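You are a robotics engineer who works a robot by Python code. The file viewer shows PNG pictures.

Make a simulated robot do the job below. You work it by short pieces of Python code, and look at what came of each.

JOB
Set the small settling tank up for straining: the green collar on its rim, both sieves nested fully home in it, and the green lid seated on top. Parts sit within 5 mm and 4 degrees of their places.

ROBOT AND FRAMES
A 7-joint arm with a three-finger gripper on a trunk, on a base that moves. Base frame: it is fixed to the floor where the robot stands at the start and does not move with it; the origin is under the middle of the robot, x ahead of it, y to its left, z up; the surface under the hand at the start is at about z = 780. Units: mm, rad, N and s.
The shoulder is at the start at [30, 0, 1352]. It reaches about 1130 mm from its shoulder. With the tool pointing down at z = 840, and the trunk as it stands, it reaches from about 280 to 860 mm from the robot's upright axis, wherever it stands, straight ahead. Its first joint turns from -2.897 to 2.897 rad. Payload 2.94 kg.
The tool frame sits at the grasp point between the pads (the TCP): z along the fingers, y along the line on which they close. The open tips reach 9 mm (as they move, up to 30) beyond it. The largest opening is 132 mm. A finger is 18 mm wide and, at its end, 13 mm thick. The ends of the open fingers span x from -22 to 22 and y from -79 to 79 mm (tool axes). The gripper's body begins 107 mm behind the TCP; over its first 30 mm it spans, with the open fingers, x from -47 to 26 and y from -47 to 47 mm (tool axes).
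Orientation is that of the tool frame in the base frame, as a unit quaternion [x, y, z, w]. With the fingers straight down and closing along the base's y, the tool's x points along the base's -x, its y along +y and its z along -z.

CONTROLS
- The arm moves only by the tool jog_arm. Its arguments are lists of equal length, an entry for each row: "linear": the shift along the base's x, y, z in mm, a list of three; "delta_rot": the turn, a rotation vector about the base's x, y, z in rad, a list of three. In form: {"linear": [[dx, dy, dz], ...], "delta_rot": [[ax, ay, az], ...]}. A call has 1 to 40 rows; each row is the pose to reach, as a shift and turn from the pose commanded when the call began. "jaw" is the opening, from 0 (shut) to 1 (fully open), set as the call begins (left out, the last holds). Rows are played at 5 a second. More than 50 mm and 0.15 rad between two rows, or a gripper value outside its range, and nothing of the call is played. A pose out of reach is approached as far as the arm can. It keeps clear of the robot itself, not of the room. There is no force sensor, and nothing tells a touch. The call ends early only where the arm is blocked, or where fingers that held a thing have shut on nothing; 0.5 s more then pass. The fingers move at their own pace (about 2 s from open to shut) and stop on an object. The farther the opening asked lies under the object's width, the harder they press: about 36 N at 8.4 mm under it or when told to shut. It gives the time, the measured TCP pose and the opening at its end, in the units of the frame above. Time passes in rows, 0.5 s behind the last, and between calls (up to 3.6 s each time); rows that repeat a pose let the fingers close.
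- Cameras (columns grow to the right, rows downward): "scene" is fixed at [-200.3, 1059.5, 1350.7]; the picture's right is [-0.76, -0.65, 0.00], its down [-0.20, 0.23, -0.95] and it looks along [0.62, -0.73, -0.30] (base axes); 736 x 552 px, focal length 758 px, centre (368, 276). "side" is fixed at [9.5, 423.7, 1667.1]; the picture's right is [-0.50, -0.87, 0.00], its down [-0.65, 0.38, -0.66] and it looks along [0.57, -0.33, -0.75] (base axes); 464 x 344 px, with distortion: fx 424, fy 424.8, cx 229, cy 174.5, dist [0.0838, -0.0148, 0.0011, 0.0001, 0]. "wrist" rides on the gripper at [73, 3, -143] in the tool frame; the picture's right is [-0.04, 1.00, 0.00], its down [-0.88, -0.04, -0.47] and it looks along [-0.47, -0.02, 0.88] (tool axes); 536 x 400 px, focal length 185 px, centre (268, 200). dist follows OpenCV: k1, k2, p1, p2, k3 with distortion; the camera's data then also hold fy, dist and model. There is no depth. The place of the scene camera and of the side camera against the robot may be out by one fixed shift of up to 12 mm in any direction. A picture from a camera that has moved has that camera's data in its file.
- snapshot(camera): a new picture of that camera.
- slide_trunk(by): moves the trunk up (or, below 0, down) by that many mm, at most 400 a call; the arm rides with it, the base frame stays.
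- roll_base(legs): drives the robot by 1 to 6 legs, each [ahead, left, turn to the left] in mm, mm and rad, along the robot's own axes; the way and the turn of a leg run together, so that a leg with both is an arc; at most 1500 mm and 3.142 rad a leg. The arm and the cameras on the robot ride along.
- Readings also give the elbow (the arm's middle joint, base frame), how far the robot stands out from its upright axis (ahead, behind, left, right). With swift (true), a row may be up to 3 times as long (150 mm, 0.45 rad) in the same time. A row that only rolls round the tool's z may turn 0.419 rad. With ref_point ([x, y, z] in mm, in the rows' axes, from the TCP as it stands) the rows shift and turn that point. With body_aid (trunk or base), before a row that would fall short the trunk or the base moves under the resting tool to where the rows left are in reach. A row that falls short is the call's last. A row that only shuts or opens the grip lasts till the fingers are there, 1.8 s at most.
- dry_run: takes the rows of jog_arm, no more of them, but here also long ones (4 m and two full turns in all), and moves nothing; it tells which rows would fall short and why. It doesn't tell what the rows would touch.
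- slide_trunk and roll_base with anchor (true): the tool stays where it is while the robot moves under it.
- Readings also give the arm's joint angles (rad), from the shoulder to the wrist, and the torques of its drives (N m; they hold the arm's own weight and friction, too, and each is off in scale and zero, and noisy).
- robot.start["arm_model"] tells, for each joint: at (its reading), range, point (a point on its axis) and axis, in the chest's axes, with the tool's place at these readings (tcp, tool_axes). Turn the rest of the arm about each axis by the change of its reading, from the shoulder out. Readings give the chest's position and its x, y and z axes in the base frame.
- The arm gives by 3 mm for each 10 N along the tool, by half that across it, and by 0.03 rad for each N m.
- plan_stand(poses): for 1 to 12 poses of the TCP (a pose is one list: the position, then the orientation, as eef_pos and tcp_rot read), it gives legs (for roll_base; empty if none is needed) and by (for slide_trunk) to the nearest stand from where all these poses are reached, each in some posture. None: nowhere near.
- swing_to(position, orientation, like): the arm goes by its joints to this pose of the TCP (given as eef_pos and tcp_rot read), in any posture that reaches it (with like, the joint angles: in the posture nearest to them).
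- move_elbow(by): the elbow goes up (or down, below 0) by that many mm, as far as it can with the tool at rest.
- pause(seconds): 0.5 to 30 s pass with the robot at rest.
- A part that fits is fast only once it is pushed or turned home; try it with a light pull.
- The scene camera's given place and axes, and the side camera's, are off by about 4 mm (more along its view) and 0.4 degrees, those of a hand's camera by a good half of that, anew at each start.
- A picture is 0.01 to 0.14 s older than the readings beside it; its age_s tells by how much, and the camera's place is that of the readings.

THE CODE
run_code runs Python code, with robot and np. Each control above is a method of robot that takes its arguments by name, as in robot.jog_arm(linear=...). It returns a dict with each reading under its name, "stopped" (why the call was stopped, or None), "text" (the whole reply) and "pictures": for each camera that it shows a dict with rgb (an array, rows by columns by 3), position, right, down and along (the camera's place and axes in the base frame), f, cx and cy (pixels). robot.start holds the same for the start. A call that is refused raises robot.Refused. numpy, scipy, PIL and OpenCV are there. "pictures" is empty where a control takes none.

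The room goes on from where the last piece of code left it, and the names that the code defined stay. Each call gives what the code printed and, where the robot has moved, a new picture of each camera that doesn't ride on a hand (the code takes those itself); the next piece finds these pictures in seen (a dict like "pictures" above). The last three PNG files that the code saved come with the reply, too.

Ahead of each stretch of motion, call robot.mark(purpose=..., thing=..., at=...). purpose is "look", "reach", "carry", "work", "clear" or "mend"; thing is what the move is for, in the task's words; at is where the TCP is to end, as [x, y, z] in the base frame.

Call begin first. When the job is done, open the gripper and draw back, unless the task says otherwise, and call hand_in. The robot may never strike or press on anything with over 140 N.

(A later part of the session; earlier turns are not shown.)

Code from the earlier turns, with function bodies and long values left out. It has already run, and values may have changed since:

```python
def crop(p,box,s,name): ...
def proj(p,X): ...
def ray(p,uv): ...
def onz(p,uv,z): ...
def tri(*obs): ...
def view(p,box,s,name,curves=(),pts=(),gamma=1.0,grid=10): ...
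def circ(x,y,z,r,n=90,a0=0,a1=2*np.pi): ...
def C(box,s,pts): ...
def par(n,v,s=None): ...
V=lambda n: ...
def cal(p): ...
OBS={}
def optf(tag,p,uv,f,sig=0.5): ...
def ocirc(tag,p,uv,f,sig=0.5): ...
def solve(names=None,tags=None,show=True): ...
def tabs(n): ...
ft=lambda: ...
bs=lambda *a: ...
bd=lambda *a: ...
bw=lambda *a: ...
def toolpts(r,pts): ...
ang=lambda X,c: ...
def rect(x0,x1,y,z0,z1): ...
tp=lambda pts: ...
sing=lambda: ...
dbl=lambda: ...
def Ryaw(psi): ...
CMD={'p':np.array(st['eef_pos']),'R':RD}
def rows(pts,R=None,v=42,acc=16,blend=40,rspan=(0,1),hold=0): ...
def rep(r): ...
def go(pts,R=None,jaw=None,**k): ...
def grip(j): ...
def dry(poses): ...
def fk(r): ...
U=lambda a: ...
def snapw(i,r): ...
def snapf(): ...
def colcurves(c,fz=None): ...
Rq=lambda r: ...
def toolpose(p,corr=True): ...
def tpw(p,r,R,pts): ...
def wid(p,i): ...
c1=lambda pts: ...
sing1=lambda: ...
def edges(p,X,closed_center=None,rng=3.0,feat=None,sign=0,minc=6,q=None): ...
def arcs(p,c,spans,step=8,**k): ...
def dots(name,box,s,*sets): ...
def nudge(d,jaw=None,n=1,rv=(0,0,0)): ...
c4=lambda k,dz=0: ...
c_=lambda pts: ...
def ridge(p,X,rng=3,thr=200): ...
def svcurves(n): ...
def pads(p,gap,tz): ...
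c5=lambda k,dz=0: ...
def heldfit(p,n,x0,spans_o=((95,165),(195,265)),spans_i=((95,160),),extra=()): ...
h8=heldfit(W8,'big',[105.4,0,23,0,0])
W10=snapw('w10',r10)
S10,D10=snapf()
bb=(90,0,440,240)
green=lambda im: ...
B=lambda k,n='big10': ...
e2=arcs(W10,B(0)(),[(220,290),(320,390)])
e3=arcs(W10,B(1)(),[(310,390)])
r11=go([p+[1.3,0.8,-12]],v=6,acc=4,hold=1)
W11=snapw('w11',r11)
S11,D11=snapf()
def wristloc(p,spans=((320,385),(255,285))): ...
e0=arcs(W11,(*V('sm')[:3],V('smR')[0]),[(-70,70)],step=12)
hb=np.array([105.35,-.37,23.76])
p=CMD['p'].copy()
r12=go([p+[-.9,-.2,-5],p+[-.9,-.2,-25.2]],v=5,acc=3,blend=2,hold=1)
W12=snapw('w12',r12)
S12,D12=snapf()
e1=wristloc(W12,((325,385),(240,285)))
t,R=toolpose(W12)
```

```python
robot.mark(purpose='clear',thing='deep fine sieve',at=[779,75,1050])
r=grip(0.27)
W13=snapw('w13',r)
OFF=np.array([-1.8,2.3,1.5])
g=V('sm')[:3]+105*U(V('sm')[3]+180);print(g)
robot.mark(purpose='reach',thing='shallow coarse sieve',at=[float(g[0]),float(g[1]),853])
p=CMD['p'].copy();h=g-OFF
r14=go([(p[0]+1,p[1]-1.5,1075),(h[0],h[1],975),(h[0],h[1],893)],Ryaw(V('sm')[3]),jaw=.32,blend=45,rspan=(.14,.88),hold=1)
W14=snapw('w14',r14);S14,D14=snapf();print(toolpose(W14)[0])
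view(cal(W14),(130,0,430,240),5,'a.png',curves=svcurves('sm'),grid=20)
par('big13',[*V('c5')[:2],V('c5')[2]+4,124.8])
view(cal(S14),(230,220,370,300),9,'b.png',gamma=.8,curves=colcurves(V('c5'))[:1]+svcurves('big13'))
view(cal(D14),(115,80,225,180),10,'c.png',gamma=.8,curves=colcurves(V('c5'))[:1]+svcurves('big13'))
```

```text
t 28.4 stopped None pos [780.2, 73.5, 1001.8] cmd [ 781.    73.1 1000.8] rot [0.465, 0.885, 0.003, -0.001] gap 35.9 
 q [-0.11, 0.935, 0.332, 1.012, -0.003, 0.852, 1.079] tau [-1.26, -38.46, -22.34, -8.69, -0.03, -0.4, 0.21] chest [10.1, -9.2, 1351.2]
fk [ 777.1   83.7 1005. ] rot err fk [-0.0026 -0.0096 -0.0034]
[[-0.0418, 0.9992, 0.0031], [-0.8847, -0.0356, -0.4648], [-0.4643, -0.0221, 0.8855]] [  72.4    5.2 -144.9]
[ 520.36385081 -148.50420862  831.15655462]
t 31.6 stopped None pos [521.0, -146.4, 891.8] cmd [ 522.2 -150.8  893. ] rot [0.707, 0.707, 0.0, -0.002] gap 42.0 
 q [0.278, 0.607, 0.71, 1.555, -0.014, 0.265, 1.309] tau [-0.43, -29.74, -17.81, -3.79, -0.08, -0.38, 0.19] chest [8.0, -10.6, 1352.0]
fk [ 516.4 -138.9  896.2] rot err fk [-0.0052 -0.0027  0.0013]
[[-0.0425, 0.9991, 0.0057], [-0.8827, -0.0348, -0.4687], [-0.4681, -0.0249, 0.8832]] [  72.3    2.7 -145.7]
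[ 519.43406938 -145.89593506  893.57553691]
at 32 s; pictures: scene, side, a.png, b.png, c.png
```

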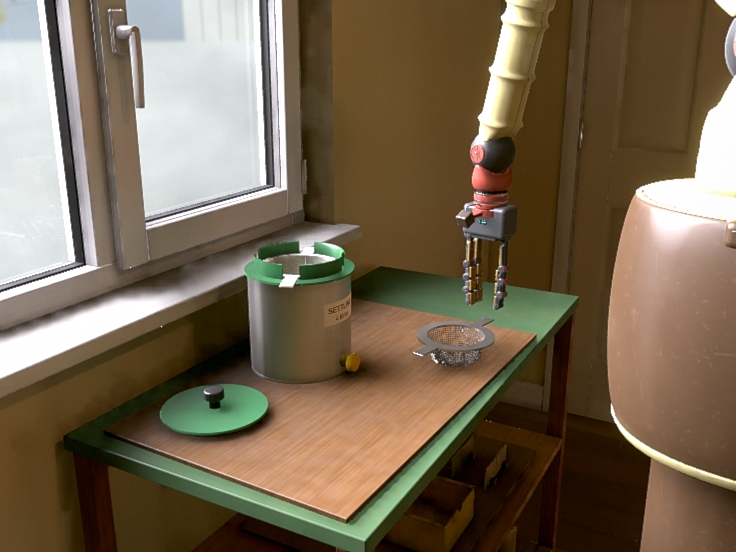

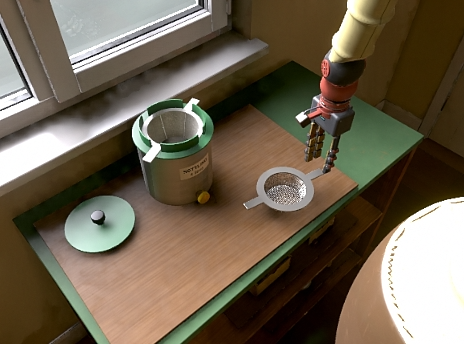

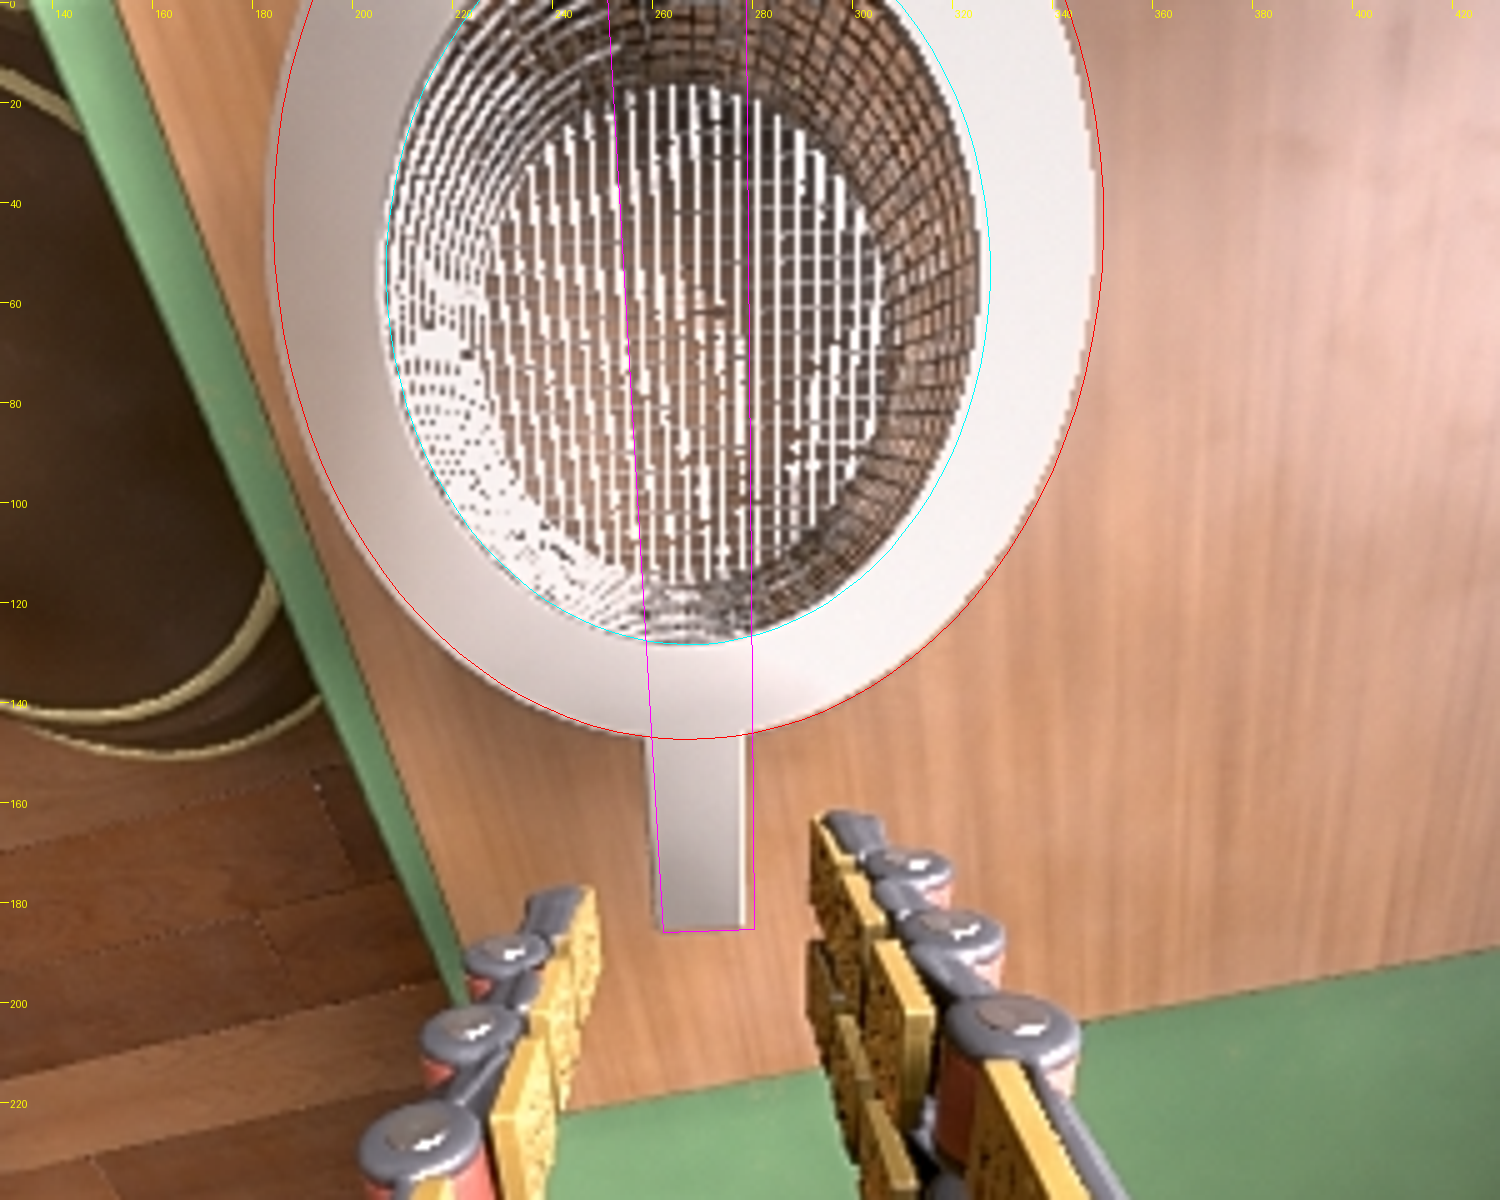

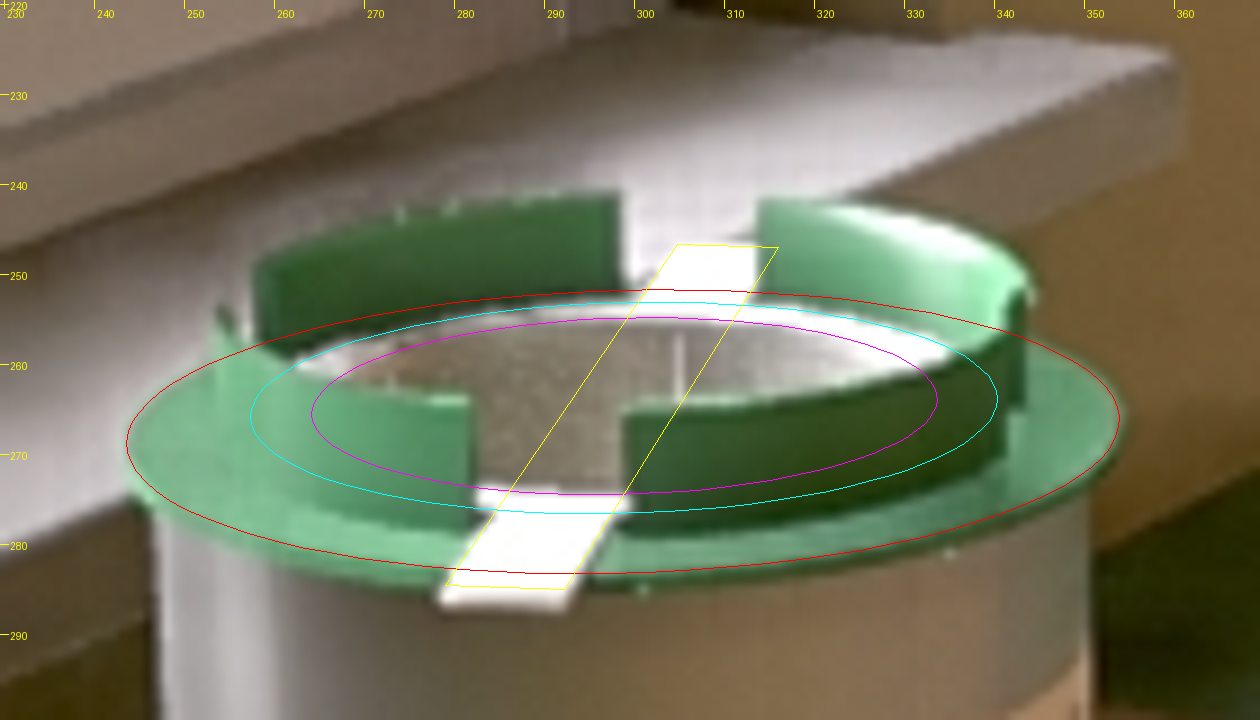

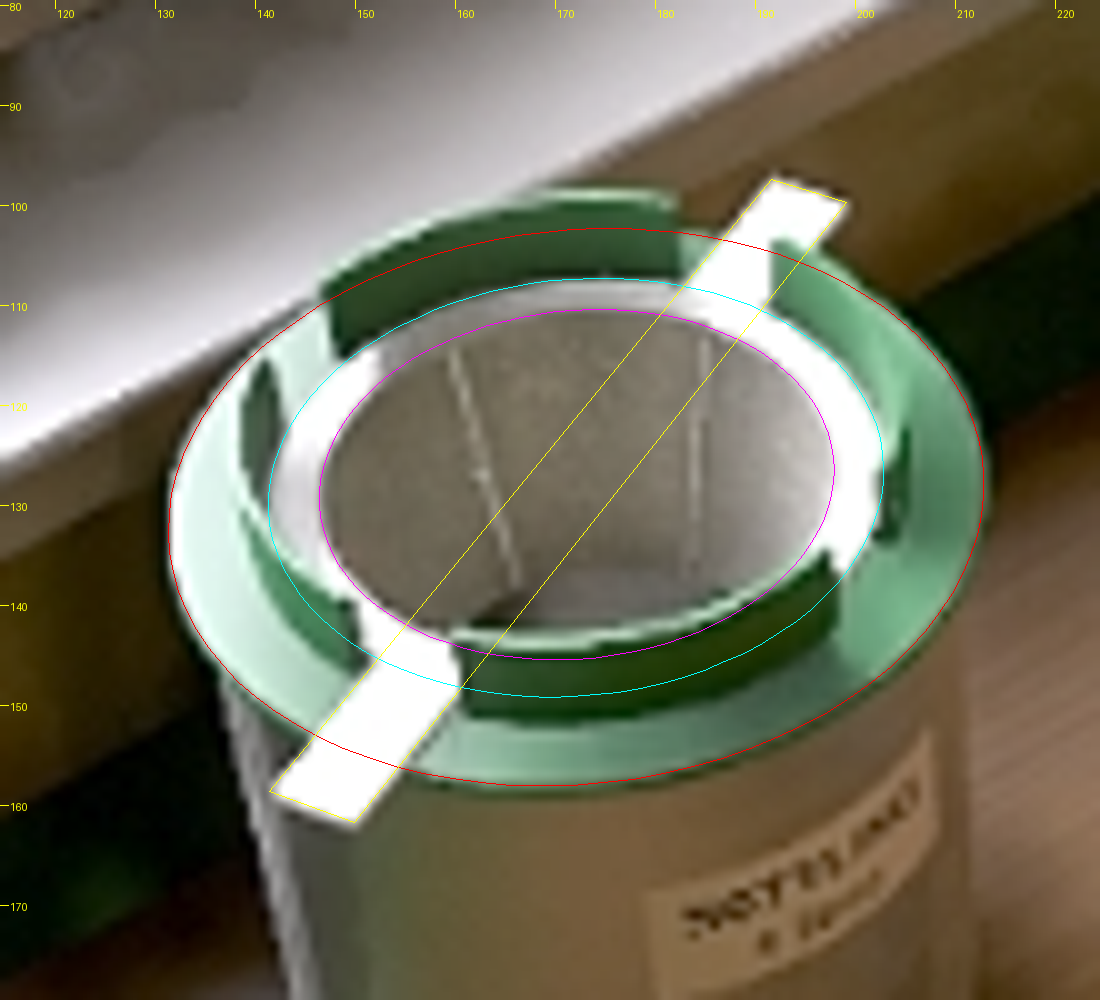

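```python
SM=lambda k,n='sm':(lambda:(*V(n)[:3],V('smR')[k]))
e1=arcs(W14,SM(0)(),[(180,255),(285,370)]);ocirc('smo_w14',W14,e1,SM(0))
e2=arcs(W14,SM(1)(),[(290,370)],rng=3.5,sign=1);ocirc('smi_w14',W14,e2,SM(1))
optf('st_w14',W14,C((130,0),5,[(747,927),(655,931)]),lambda:tabs('sm')[2:])
solve(show=['wrist_r','wrist_t','c5','w14_t','w14_r','sm','smR','tank','tip42','lid','knobz'])
t,R=toolpose(W14);print(t,R.T@(V('sm')[:3]-t))
g=V('sm')[:3]+105.2*U(V('sm')[3]+180)+[0,0,22.8];print(g,g-t)
p=CMD['p'].copy()
r15=go([p+(g-t)+[0,1,-.8]],Ryaw(V('sm')[3]),v=14,acc=6,hold=1)
W15=snapw('w15',r15);S15,D15=snapf()
for rng in(5,3):
    e1=arcs(W15,SM(0)(),[(190,255),(285,350)],rng=rng);ocirc('smo_w15',W15,e1,SM(0))
    solve(['w15_t','w15_r'],['smo_w15'],show=False)
t,R=toolpose(W15);print(t,R.T@(V('sm')[:3]-t))
bb=(140,0,400,240);view(cal(W15),bb,5,'a.png',curves=svcurves('sm')+pads(W15,41.8,V('tip42')[0]),grid=20);dots('a.png',bb,5,e1)
view(cal(S15),(450,285,520,345),16,'b.png',curves=svcurves('sm')+pads(W15,41.8,V('tip42')[0]))
```

```text
wrist_r [ 0.002  -0.0013 -0.0007] +- [0.0016 0.0015 0.0013]
wrist_t [-2.82 -2.85  1.78] +- [0.3 0.6 0.9]
sm [520.45 -43.38 831.21  89.69] +- [0.4 0.5 1.1 0.1]
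smR [72.91 53.3 ] +- [0.2 0.2]
tank [719.02 162.07 967.36] +- [0.6 0.5 1.1]
lid [679.88 394.17 801.32] +- [0.7 0.6 1.2]
knobz [830.48] +- [1.3]
tip42 [30.33] +- [1.1]
c5 [719.01 161.29 971.19] +- [0.4 0.4 1.1]
w14_t [ 1.01 -0.04  0.06] +- [0.6 0.5 0.6]
w14_r [-0.0002 -0.0012  0.0001] +- [0.0018 0.002  0.0018]
bad: {'pad_w': 1.7, 'cfi_w1': 1.7, 'ci_w2': 2.5, 'co_w6': 1.8, 'pad6_s': 1.3} cost 203.56591343743338
[ 520.61968217 -145.96108567  893.64543158] [ 1.02372046e+02 -4.40660381e-02  6.27658798e+01]
[ 519.88851693 -148.58056519  854.01423943] [ -0.73116524  -2.61947952 -39.63119215]
t 32.9 stopped None pos [520.3, -150.8, 852.3] cmd [ 521.4 -152.4  852.6] rot [0.707, 0.707, 0.0, -0.002] gap 42.0 
 q [0.286, 0.691, 0.724, 1.496, -0.016, 0.225, 1.304] tau [-0.34, -30.96, -17.81, -3.4, 0.07, -0.4, 0.13] chest [8.1, -10.8, 1352.0]
fk [ 515.8 -142.9  857. ] rot err fk [-0.0052 -0.0035  0.002 ]
[[-0.0425, 0.9992, 0.0082], [-0.8822, -0.0338, -0.4696], [-0.4691, -0.0272, 0.8828]] [  73.2    4.6 -144.3]
bad: {'smo_w15': 1.3} cost 11.943810405975997
bad: {} cost 6.5261677695972375
[ 519.92001408 -149.98291039  853.26844197] [106.55488405   0.44933948  22.26865884]
at 33 s; pictures: scene, side, a.png, b.png
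```

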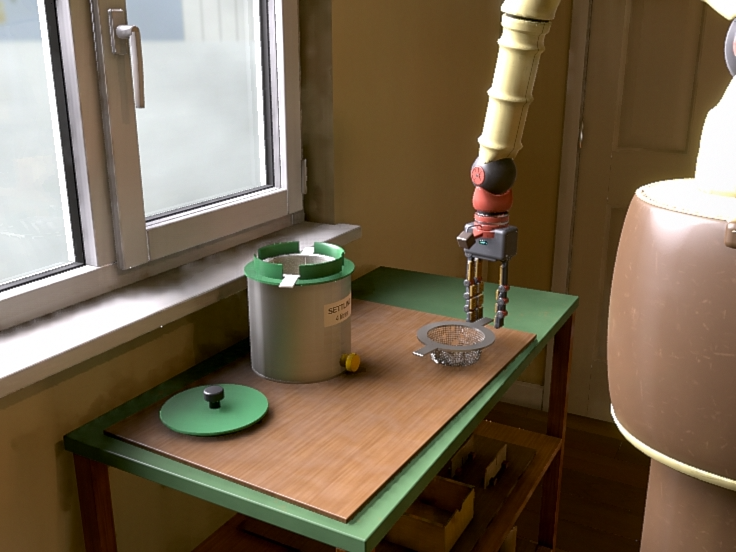

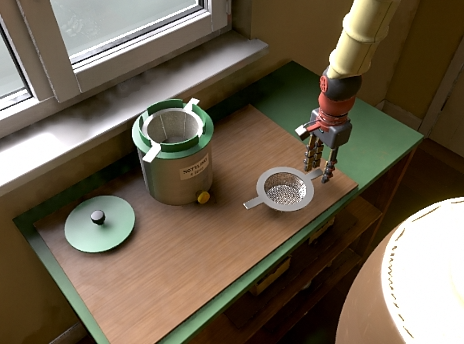

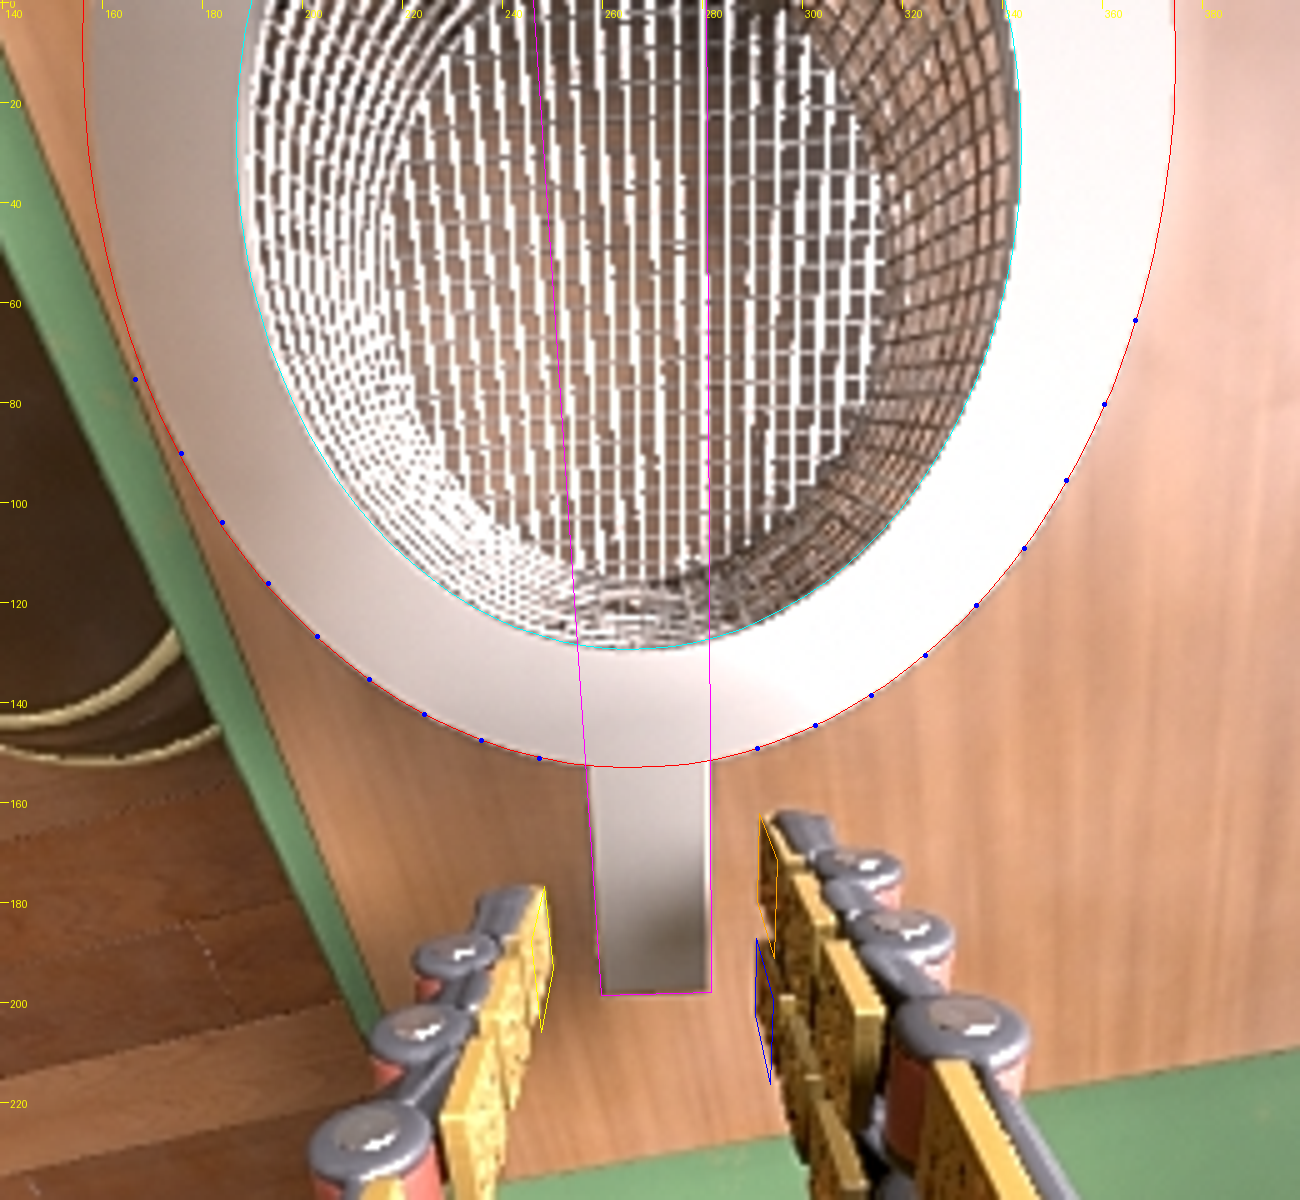

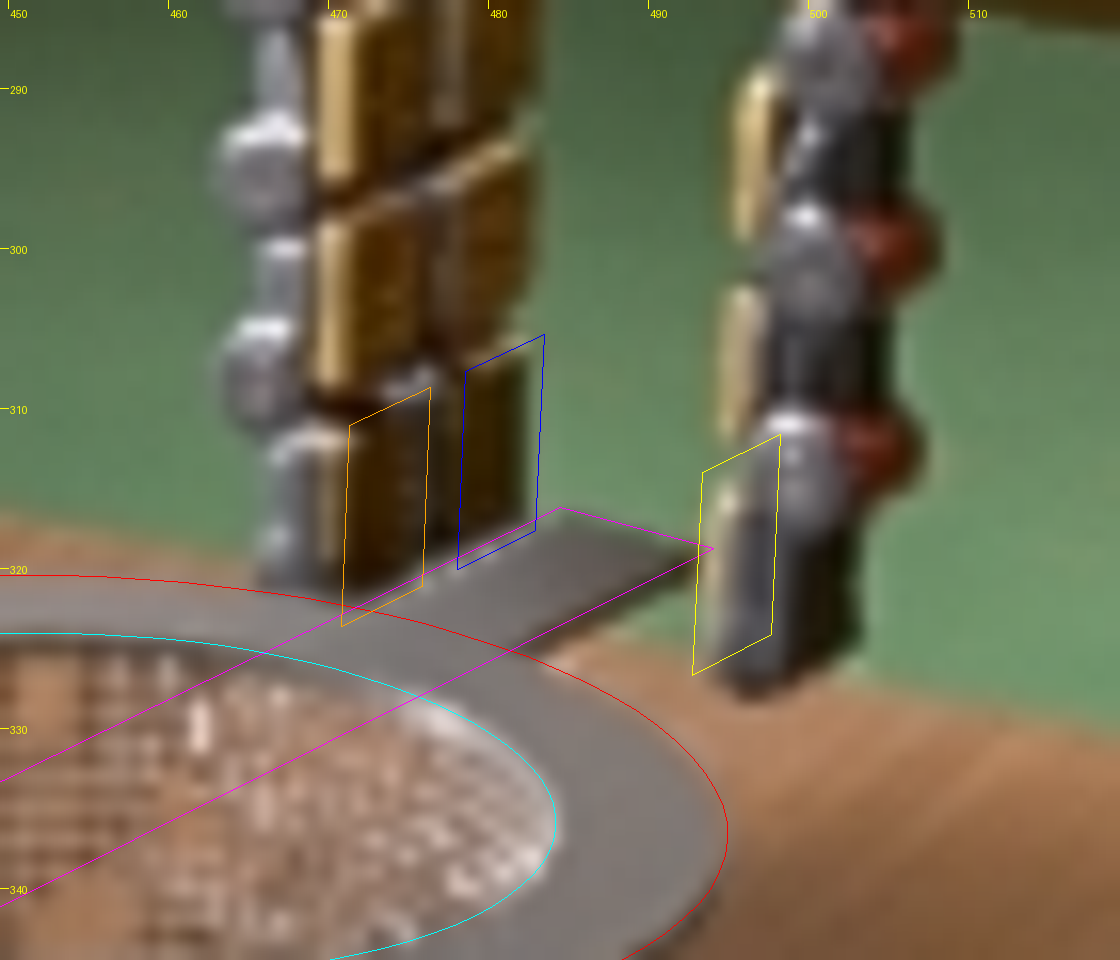

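```python
r16=nudge([0.2,0.8,0],jaw=0.0,n=5)
W16=snapw('w16',r16)
h16=heldfit(W16,'sm',[105.6,0,22.3,0,0])
view(cal(W16),bb,4,'a.png',grid=20)
```

```text
t 34.9 stopped None pos [521.9, -150.4, 851.8] cmd [ 521.6 -151.6  852.6] rot [0.707, 0.708, 0.001, 0.0] gap 21.8 
 q [0.283, 0.691, 0.726, 1.496, -0.021, 0.22, 1.307] tau [-0.44, -29.67, -17.88, -3.33, -0.06, -0.31, 0.22] chest [7.9, -10.6, 1352.0]
fk [ 516.  -141.6  856.3] rot err fk [-0.0071 -0.0062  0.0069]
[[-0.045, 0.999, 0.0049], [-0.8831, -0.0375, -0.468], [-0.4673, -0.0254, 0.8837]] [  73.2    2.5 -145.2]
held [1.057e+02 1.000e-01 2.190e+01] tilt deg [-0.14  0.32] rms 0.49 world [520.1 -43.1 831.3]
at 35 s; pictures: scene, side, a.png
```

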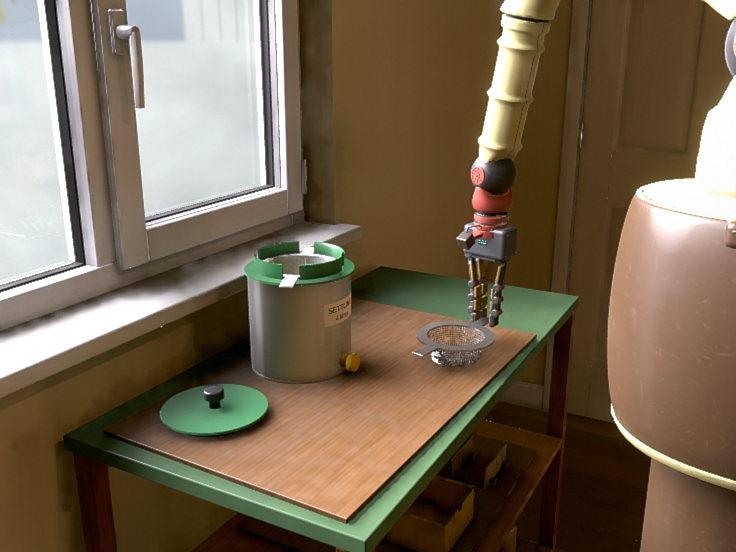

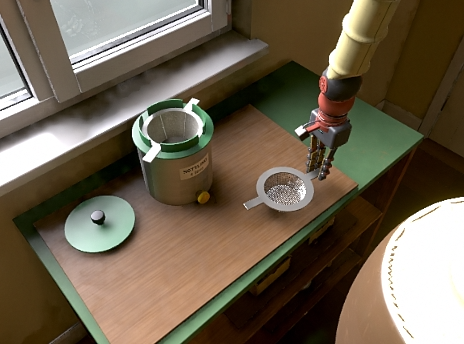

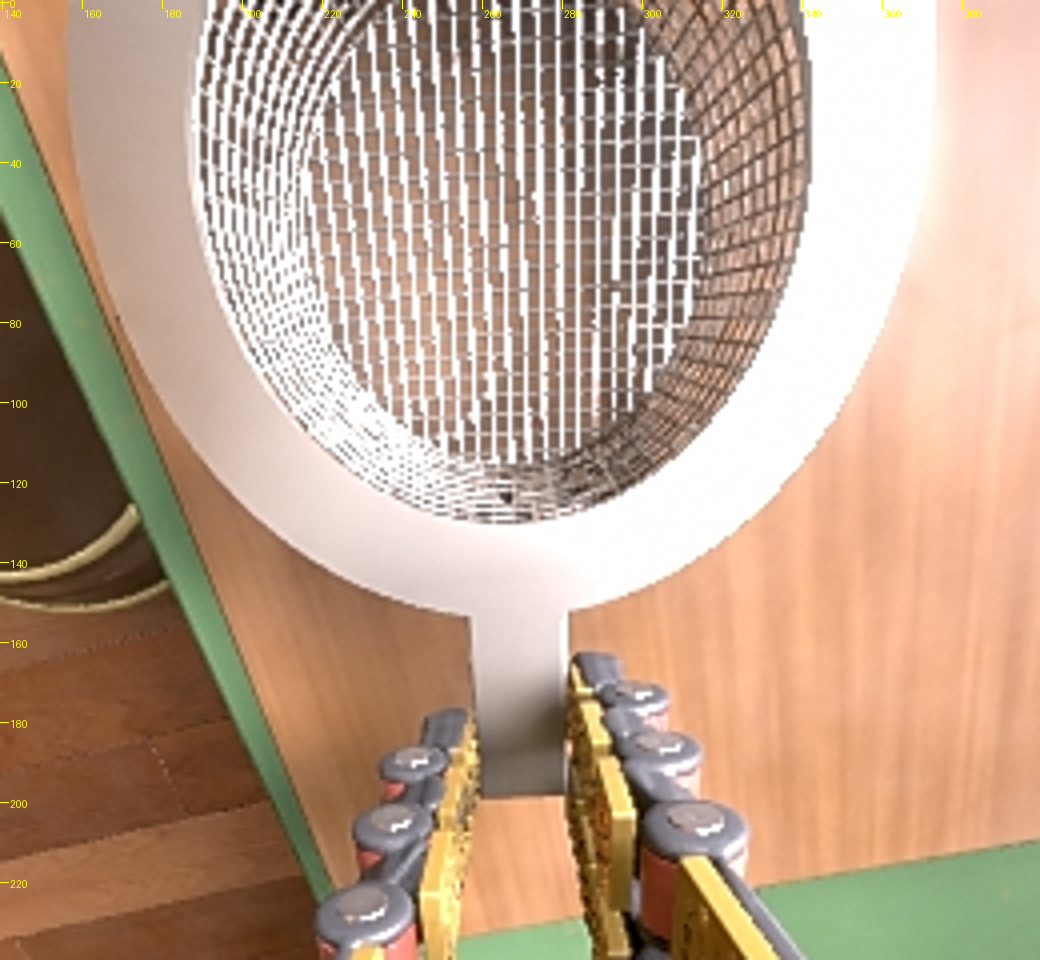

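```python
psi=34.75;OFF=np.array([-1.5,2.6,1.0])
gs=V('c5')+105.8*U(psi+180)
robot.mark(purpose='carry',thing='shallow coarse sieve',at=[float(gs[0]),float(gs[1]),1002])
gs=gs-OFF;p=CMD['p'].copy()
r17=go([(p[0],p[1],1100),(gs[0],gs[1],1103),(gs[0],gs[1],1032)],Ryaw(psi),blend=55,v=36,acc=9,rspan=(.22,.85),hold=1)
W17=snapw('w17',r17);S17,D17=snapf()
e1=wristloc(W17,((140,198),(232,290)))
h17=heldfit(W17,'sm',h16)
t,R=toolpose(W17);hs=np.array([105.8,0,22.1]);print(t,t+R@hs-V('c5'),np.degrees(np.arctan2(R[1,0],R[0,0])))
par('sm17',[*(t+R@hs),psi])
bb=(90,0,440,240);view(cal(W17),bb,4,'a.png',grid=20,curves=colcurves(V('c5'))[:2]+svcurves('big13')[2:]);dots('a.png',bb,4,e1)
view(cal(S17),(220,200,380,300),9,'b.png',gamma=.8,curves=svcurves('sm17'))
view(cal(D17),(115,70,235,170),10,'c.png',gamma=.8,curves=svcurves('sm17'))
```

```text
t 39.1 stopped None pos [633.4, 99.0, 1033.3] cmd [ 633.6   98.4 1032. ] rot [0.954, 0.299, -0.001, -0.003] gap 21.8 
 q [-0.18, 0.539, 0.534, 1.445, -0.007, 0.621, 2.719] tau [-0.36, -32.54, -22.57, -8.66, 0.02, -0.32, 0.11] chest [8.2, -9.3, 1351.9]
fk [ 627.7  109.4 1034.3] rot err fk [-0.0055 -0.0025  0.0021]
[[-0.045, 0.9989, 0.0109], [-0.8777, -0.0343, -0.4782], [-0.4772, -0.031, 0.8782]] [  74.4    3.3 -143.2]
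bad: {} cost 0.6664036984667963
bad: {} cost 0.7218713623951096
held [1.064e+02 1.000e-01 2.310e+01] tilt deg [ 0.14 -3.1 ] rms 0.57 world [ 720.5  161.6 1009.5]
[ 633.22987382  100.83729365 1032.86880658] [9.59356770e-01 7.89331869e-03 3.92316612e+01] 34.789913767957316
at 39 s; pictures: scene, side, a.png, b.png, c.png
```

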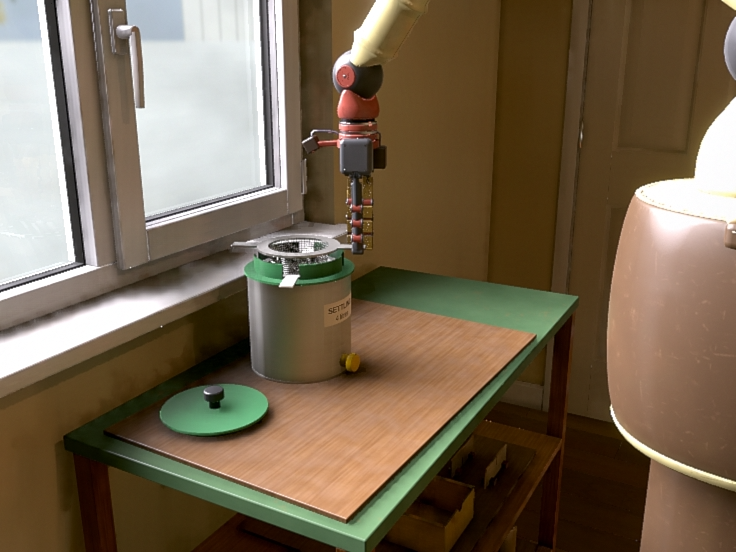

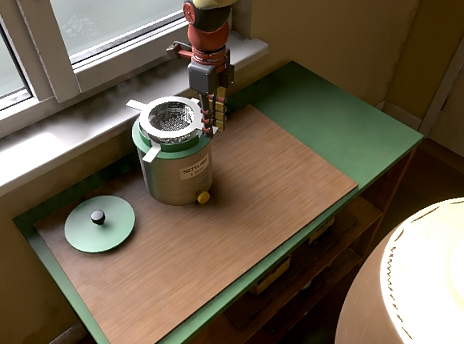

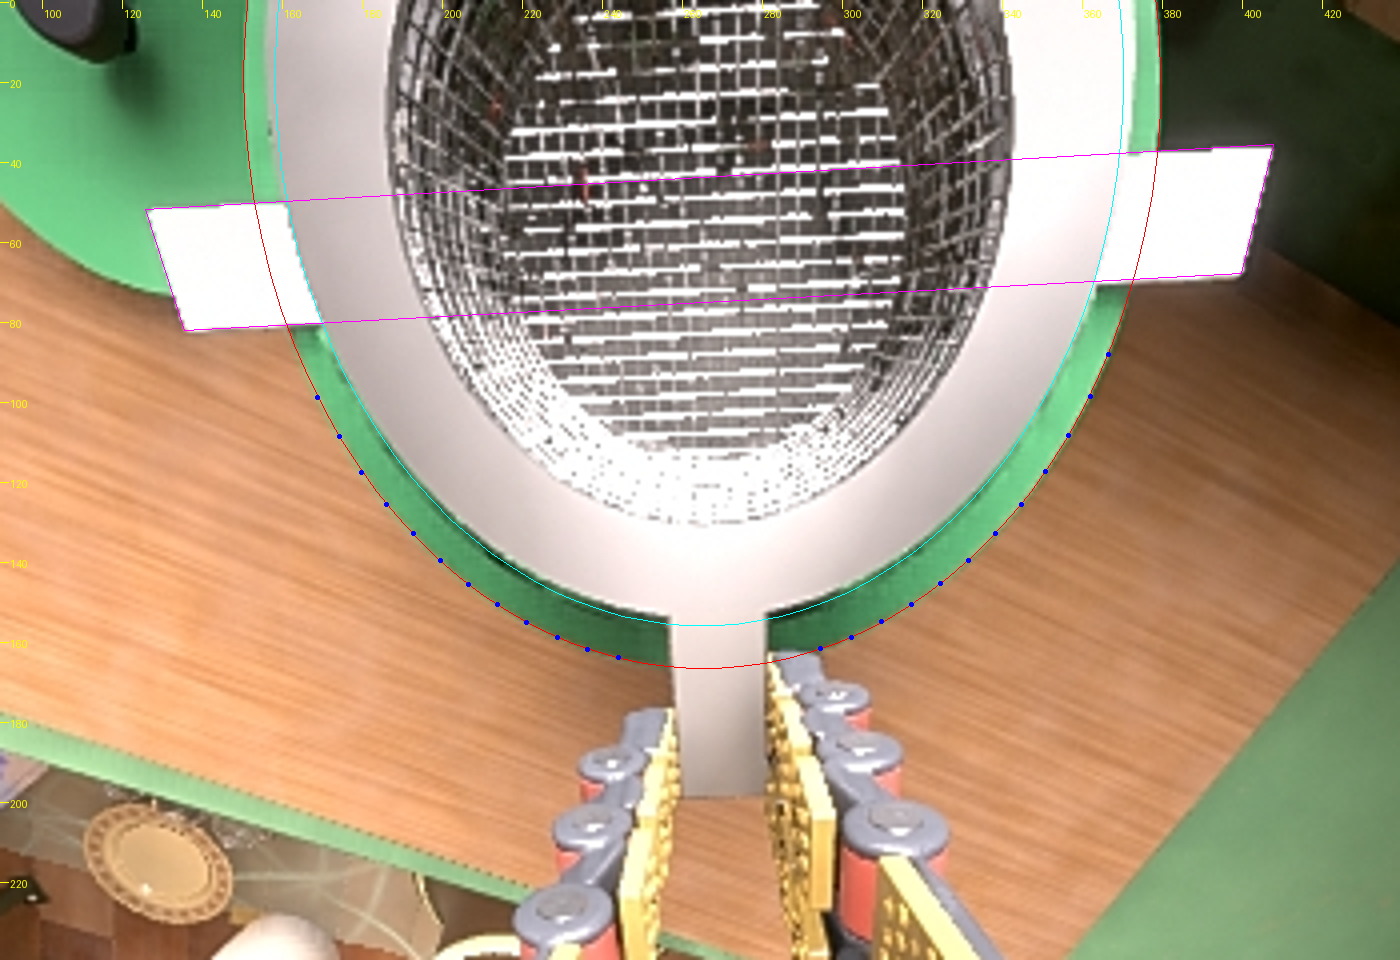

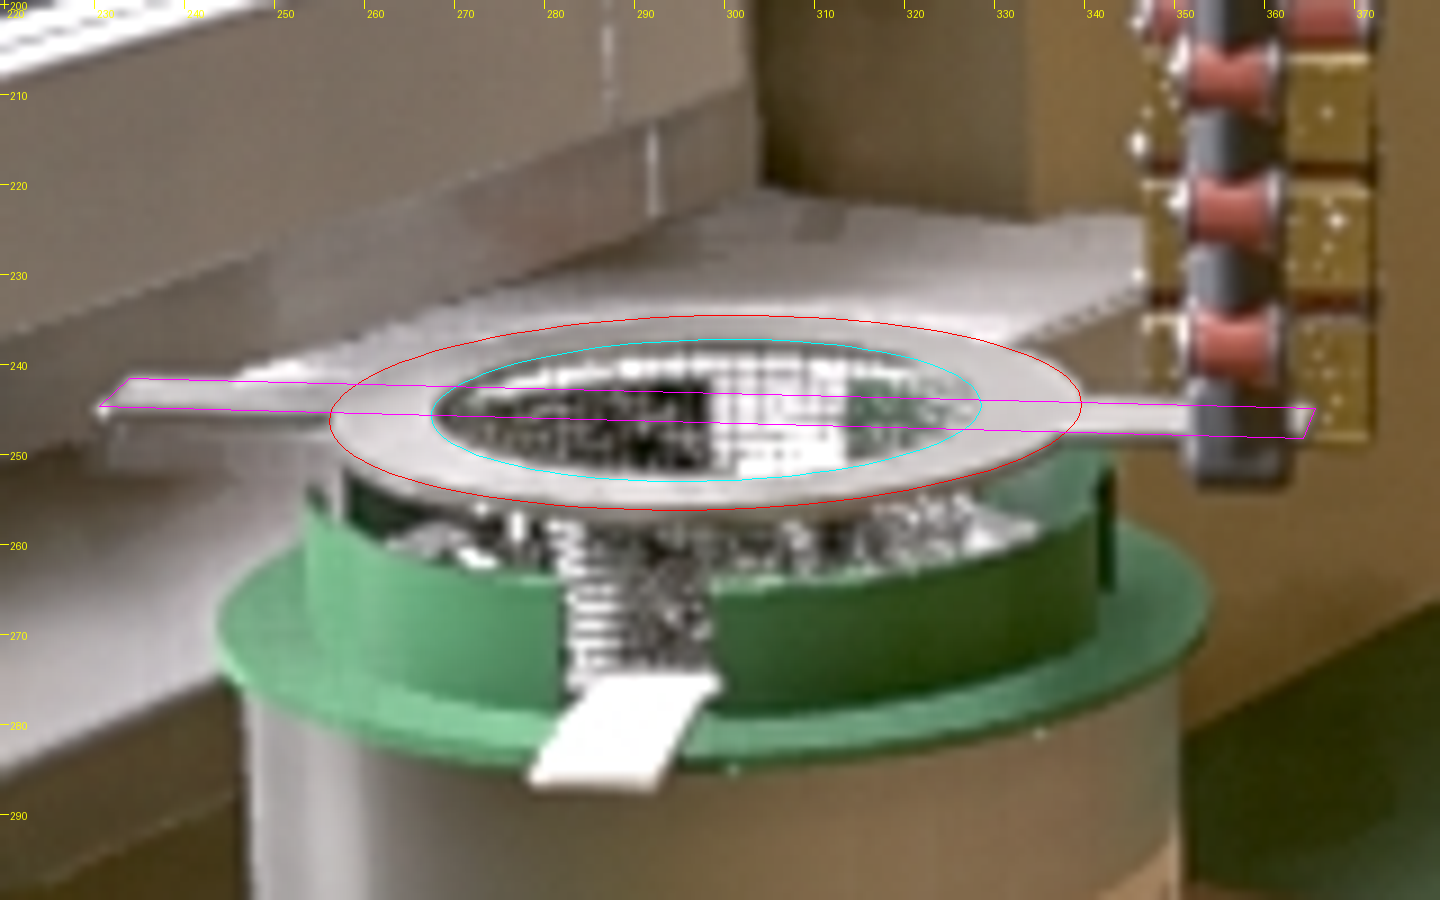

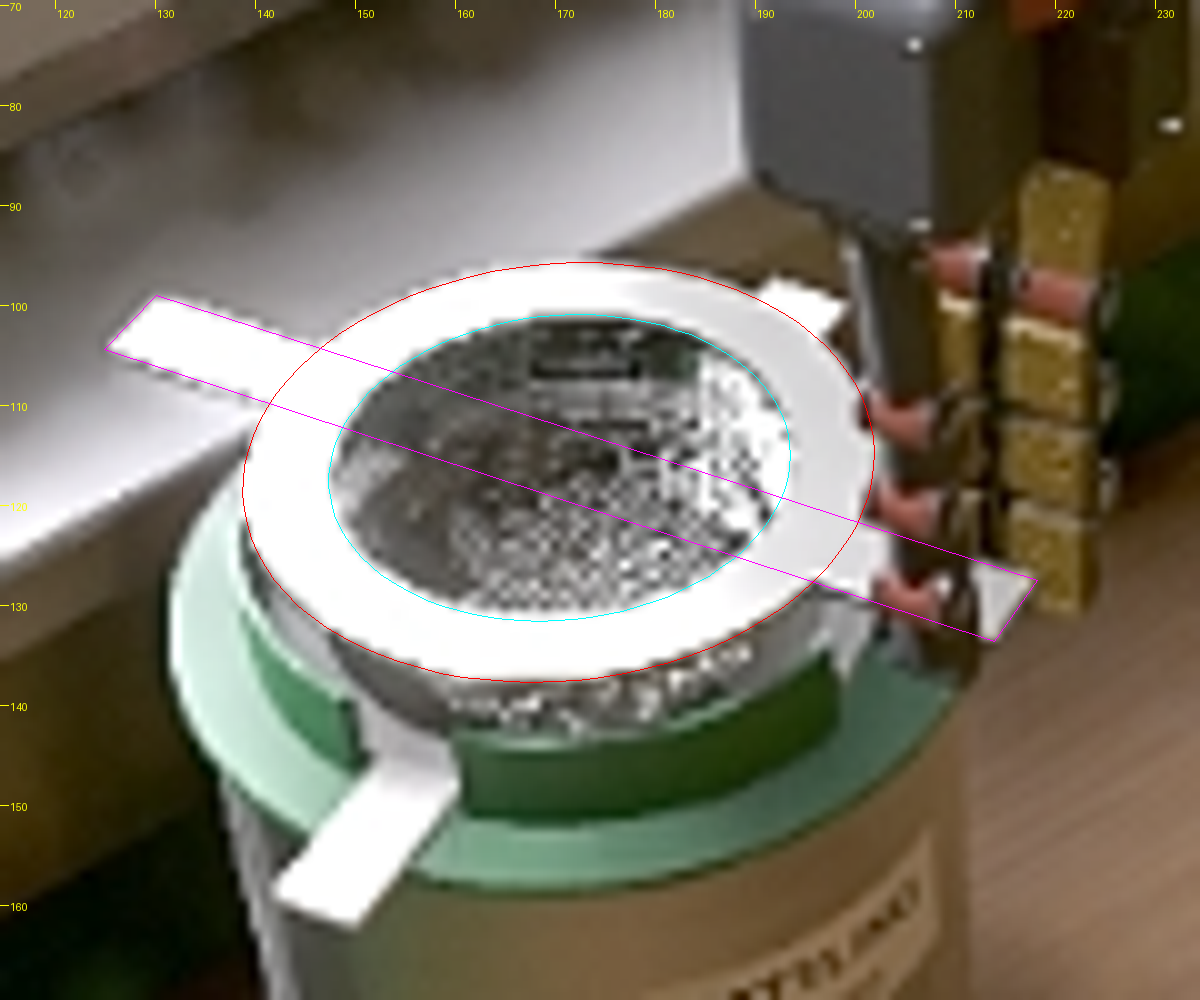

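```python
p=CMD['p'].copy()
r18=go([p+[-1.0,0,-7],p+[-1.0,0,-31]],v=5,acc=3,blend=2,hold=1)
W18=snapw('w18',r18);S18,D18=snapf()
e1=wristloc(W18,((140,198),(235,290)))
t,R=toolpose(W18);print(t,t+R@hs-V('c5'))
par('sm18',[*(V('c5')+[0,0,8]),psi])
view(cal(W18),bb,4,'a.png',grid=20,curves=colcurves(V('c5'))[:2]+svcurves('big13')[2:]);dots('a.png',bb,4,e1)
view(cal(S18),(220,200,380,300),9,'b.png',gamma=.8,curves=svcurves('sm18'))
view(cal(D18),(115,70,235,170),10,'c.png',gamma=.8,curves=svcurves('sm18'))
```

```text
t 41.0 stopped None pos [630.3, 100.6, 1000.8] cmd [ 632.6   98.4 1001. ] rot [0.954, 0.298, 0.001, 0.001] gap 21.8 
 q [-0.182, 0.578, 0.555, 1.431, -0.014, 0.569, 2.728] tau [0.57, -31.23, -21.88, -8.13, -0.1, -0.82, 0.18] chest [8.0, -9.4, 1351.9]
fk [ 625.8  109.1 1004.3] rot err fk [-0.0078 -0.0092  0.0012]
[[-0.0447, 0.999, 0.0108], [-0.8783, -0.0342, -0.477], [-0.476, -0.0309, 0.8789]] [  74.9    4.4 -145.4]
bad: {} cost 2.1332410058125317
bad: {} cost 2.1581915323593064
[ 631.08995787  100.73623804 1002.69768862] [-0.96675493 -0.22383621  9.57753736]
at 41 s; pictures: scene, side, a.png, b.png, c.png
```

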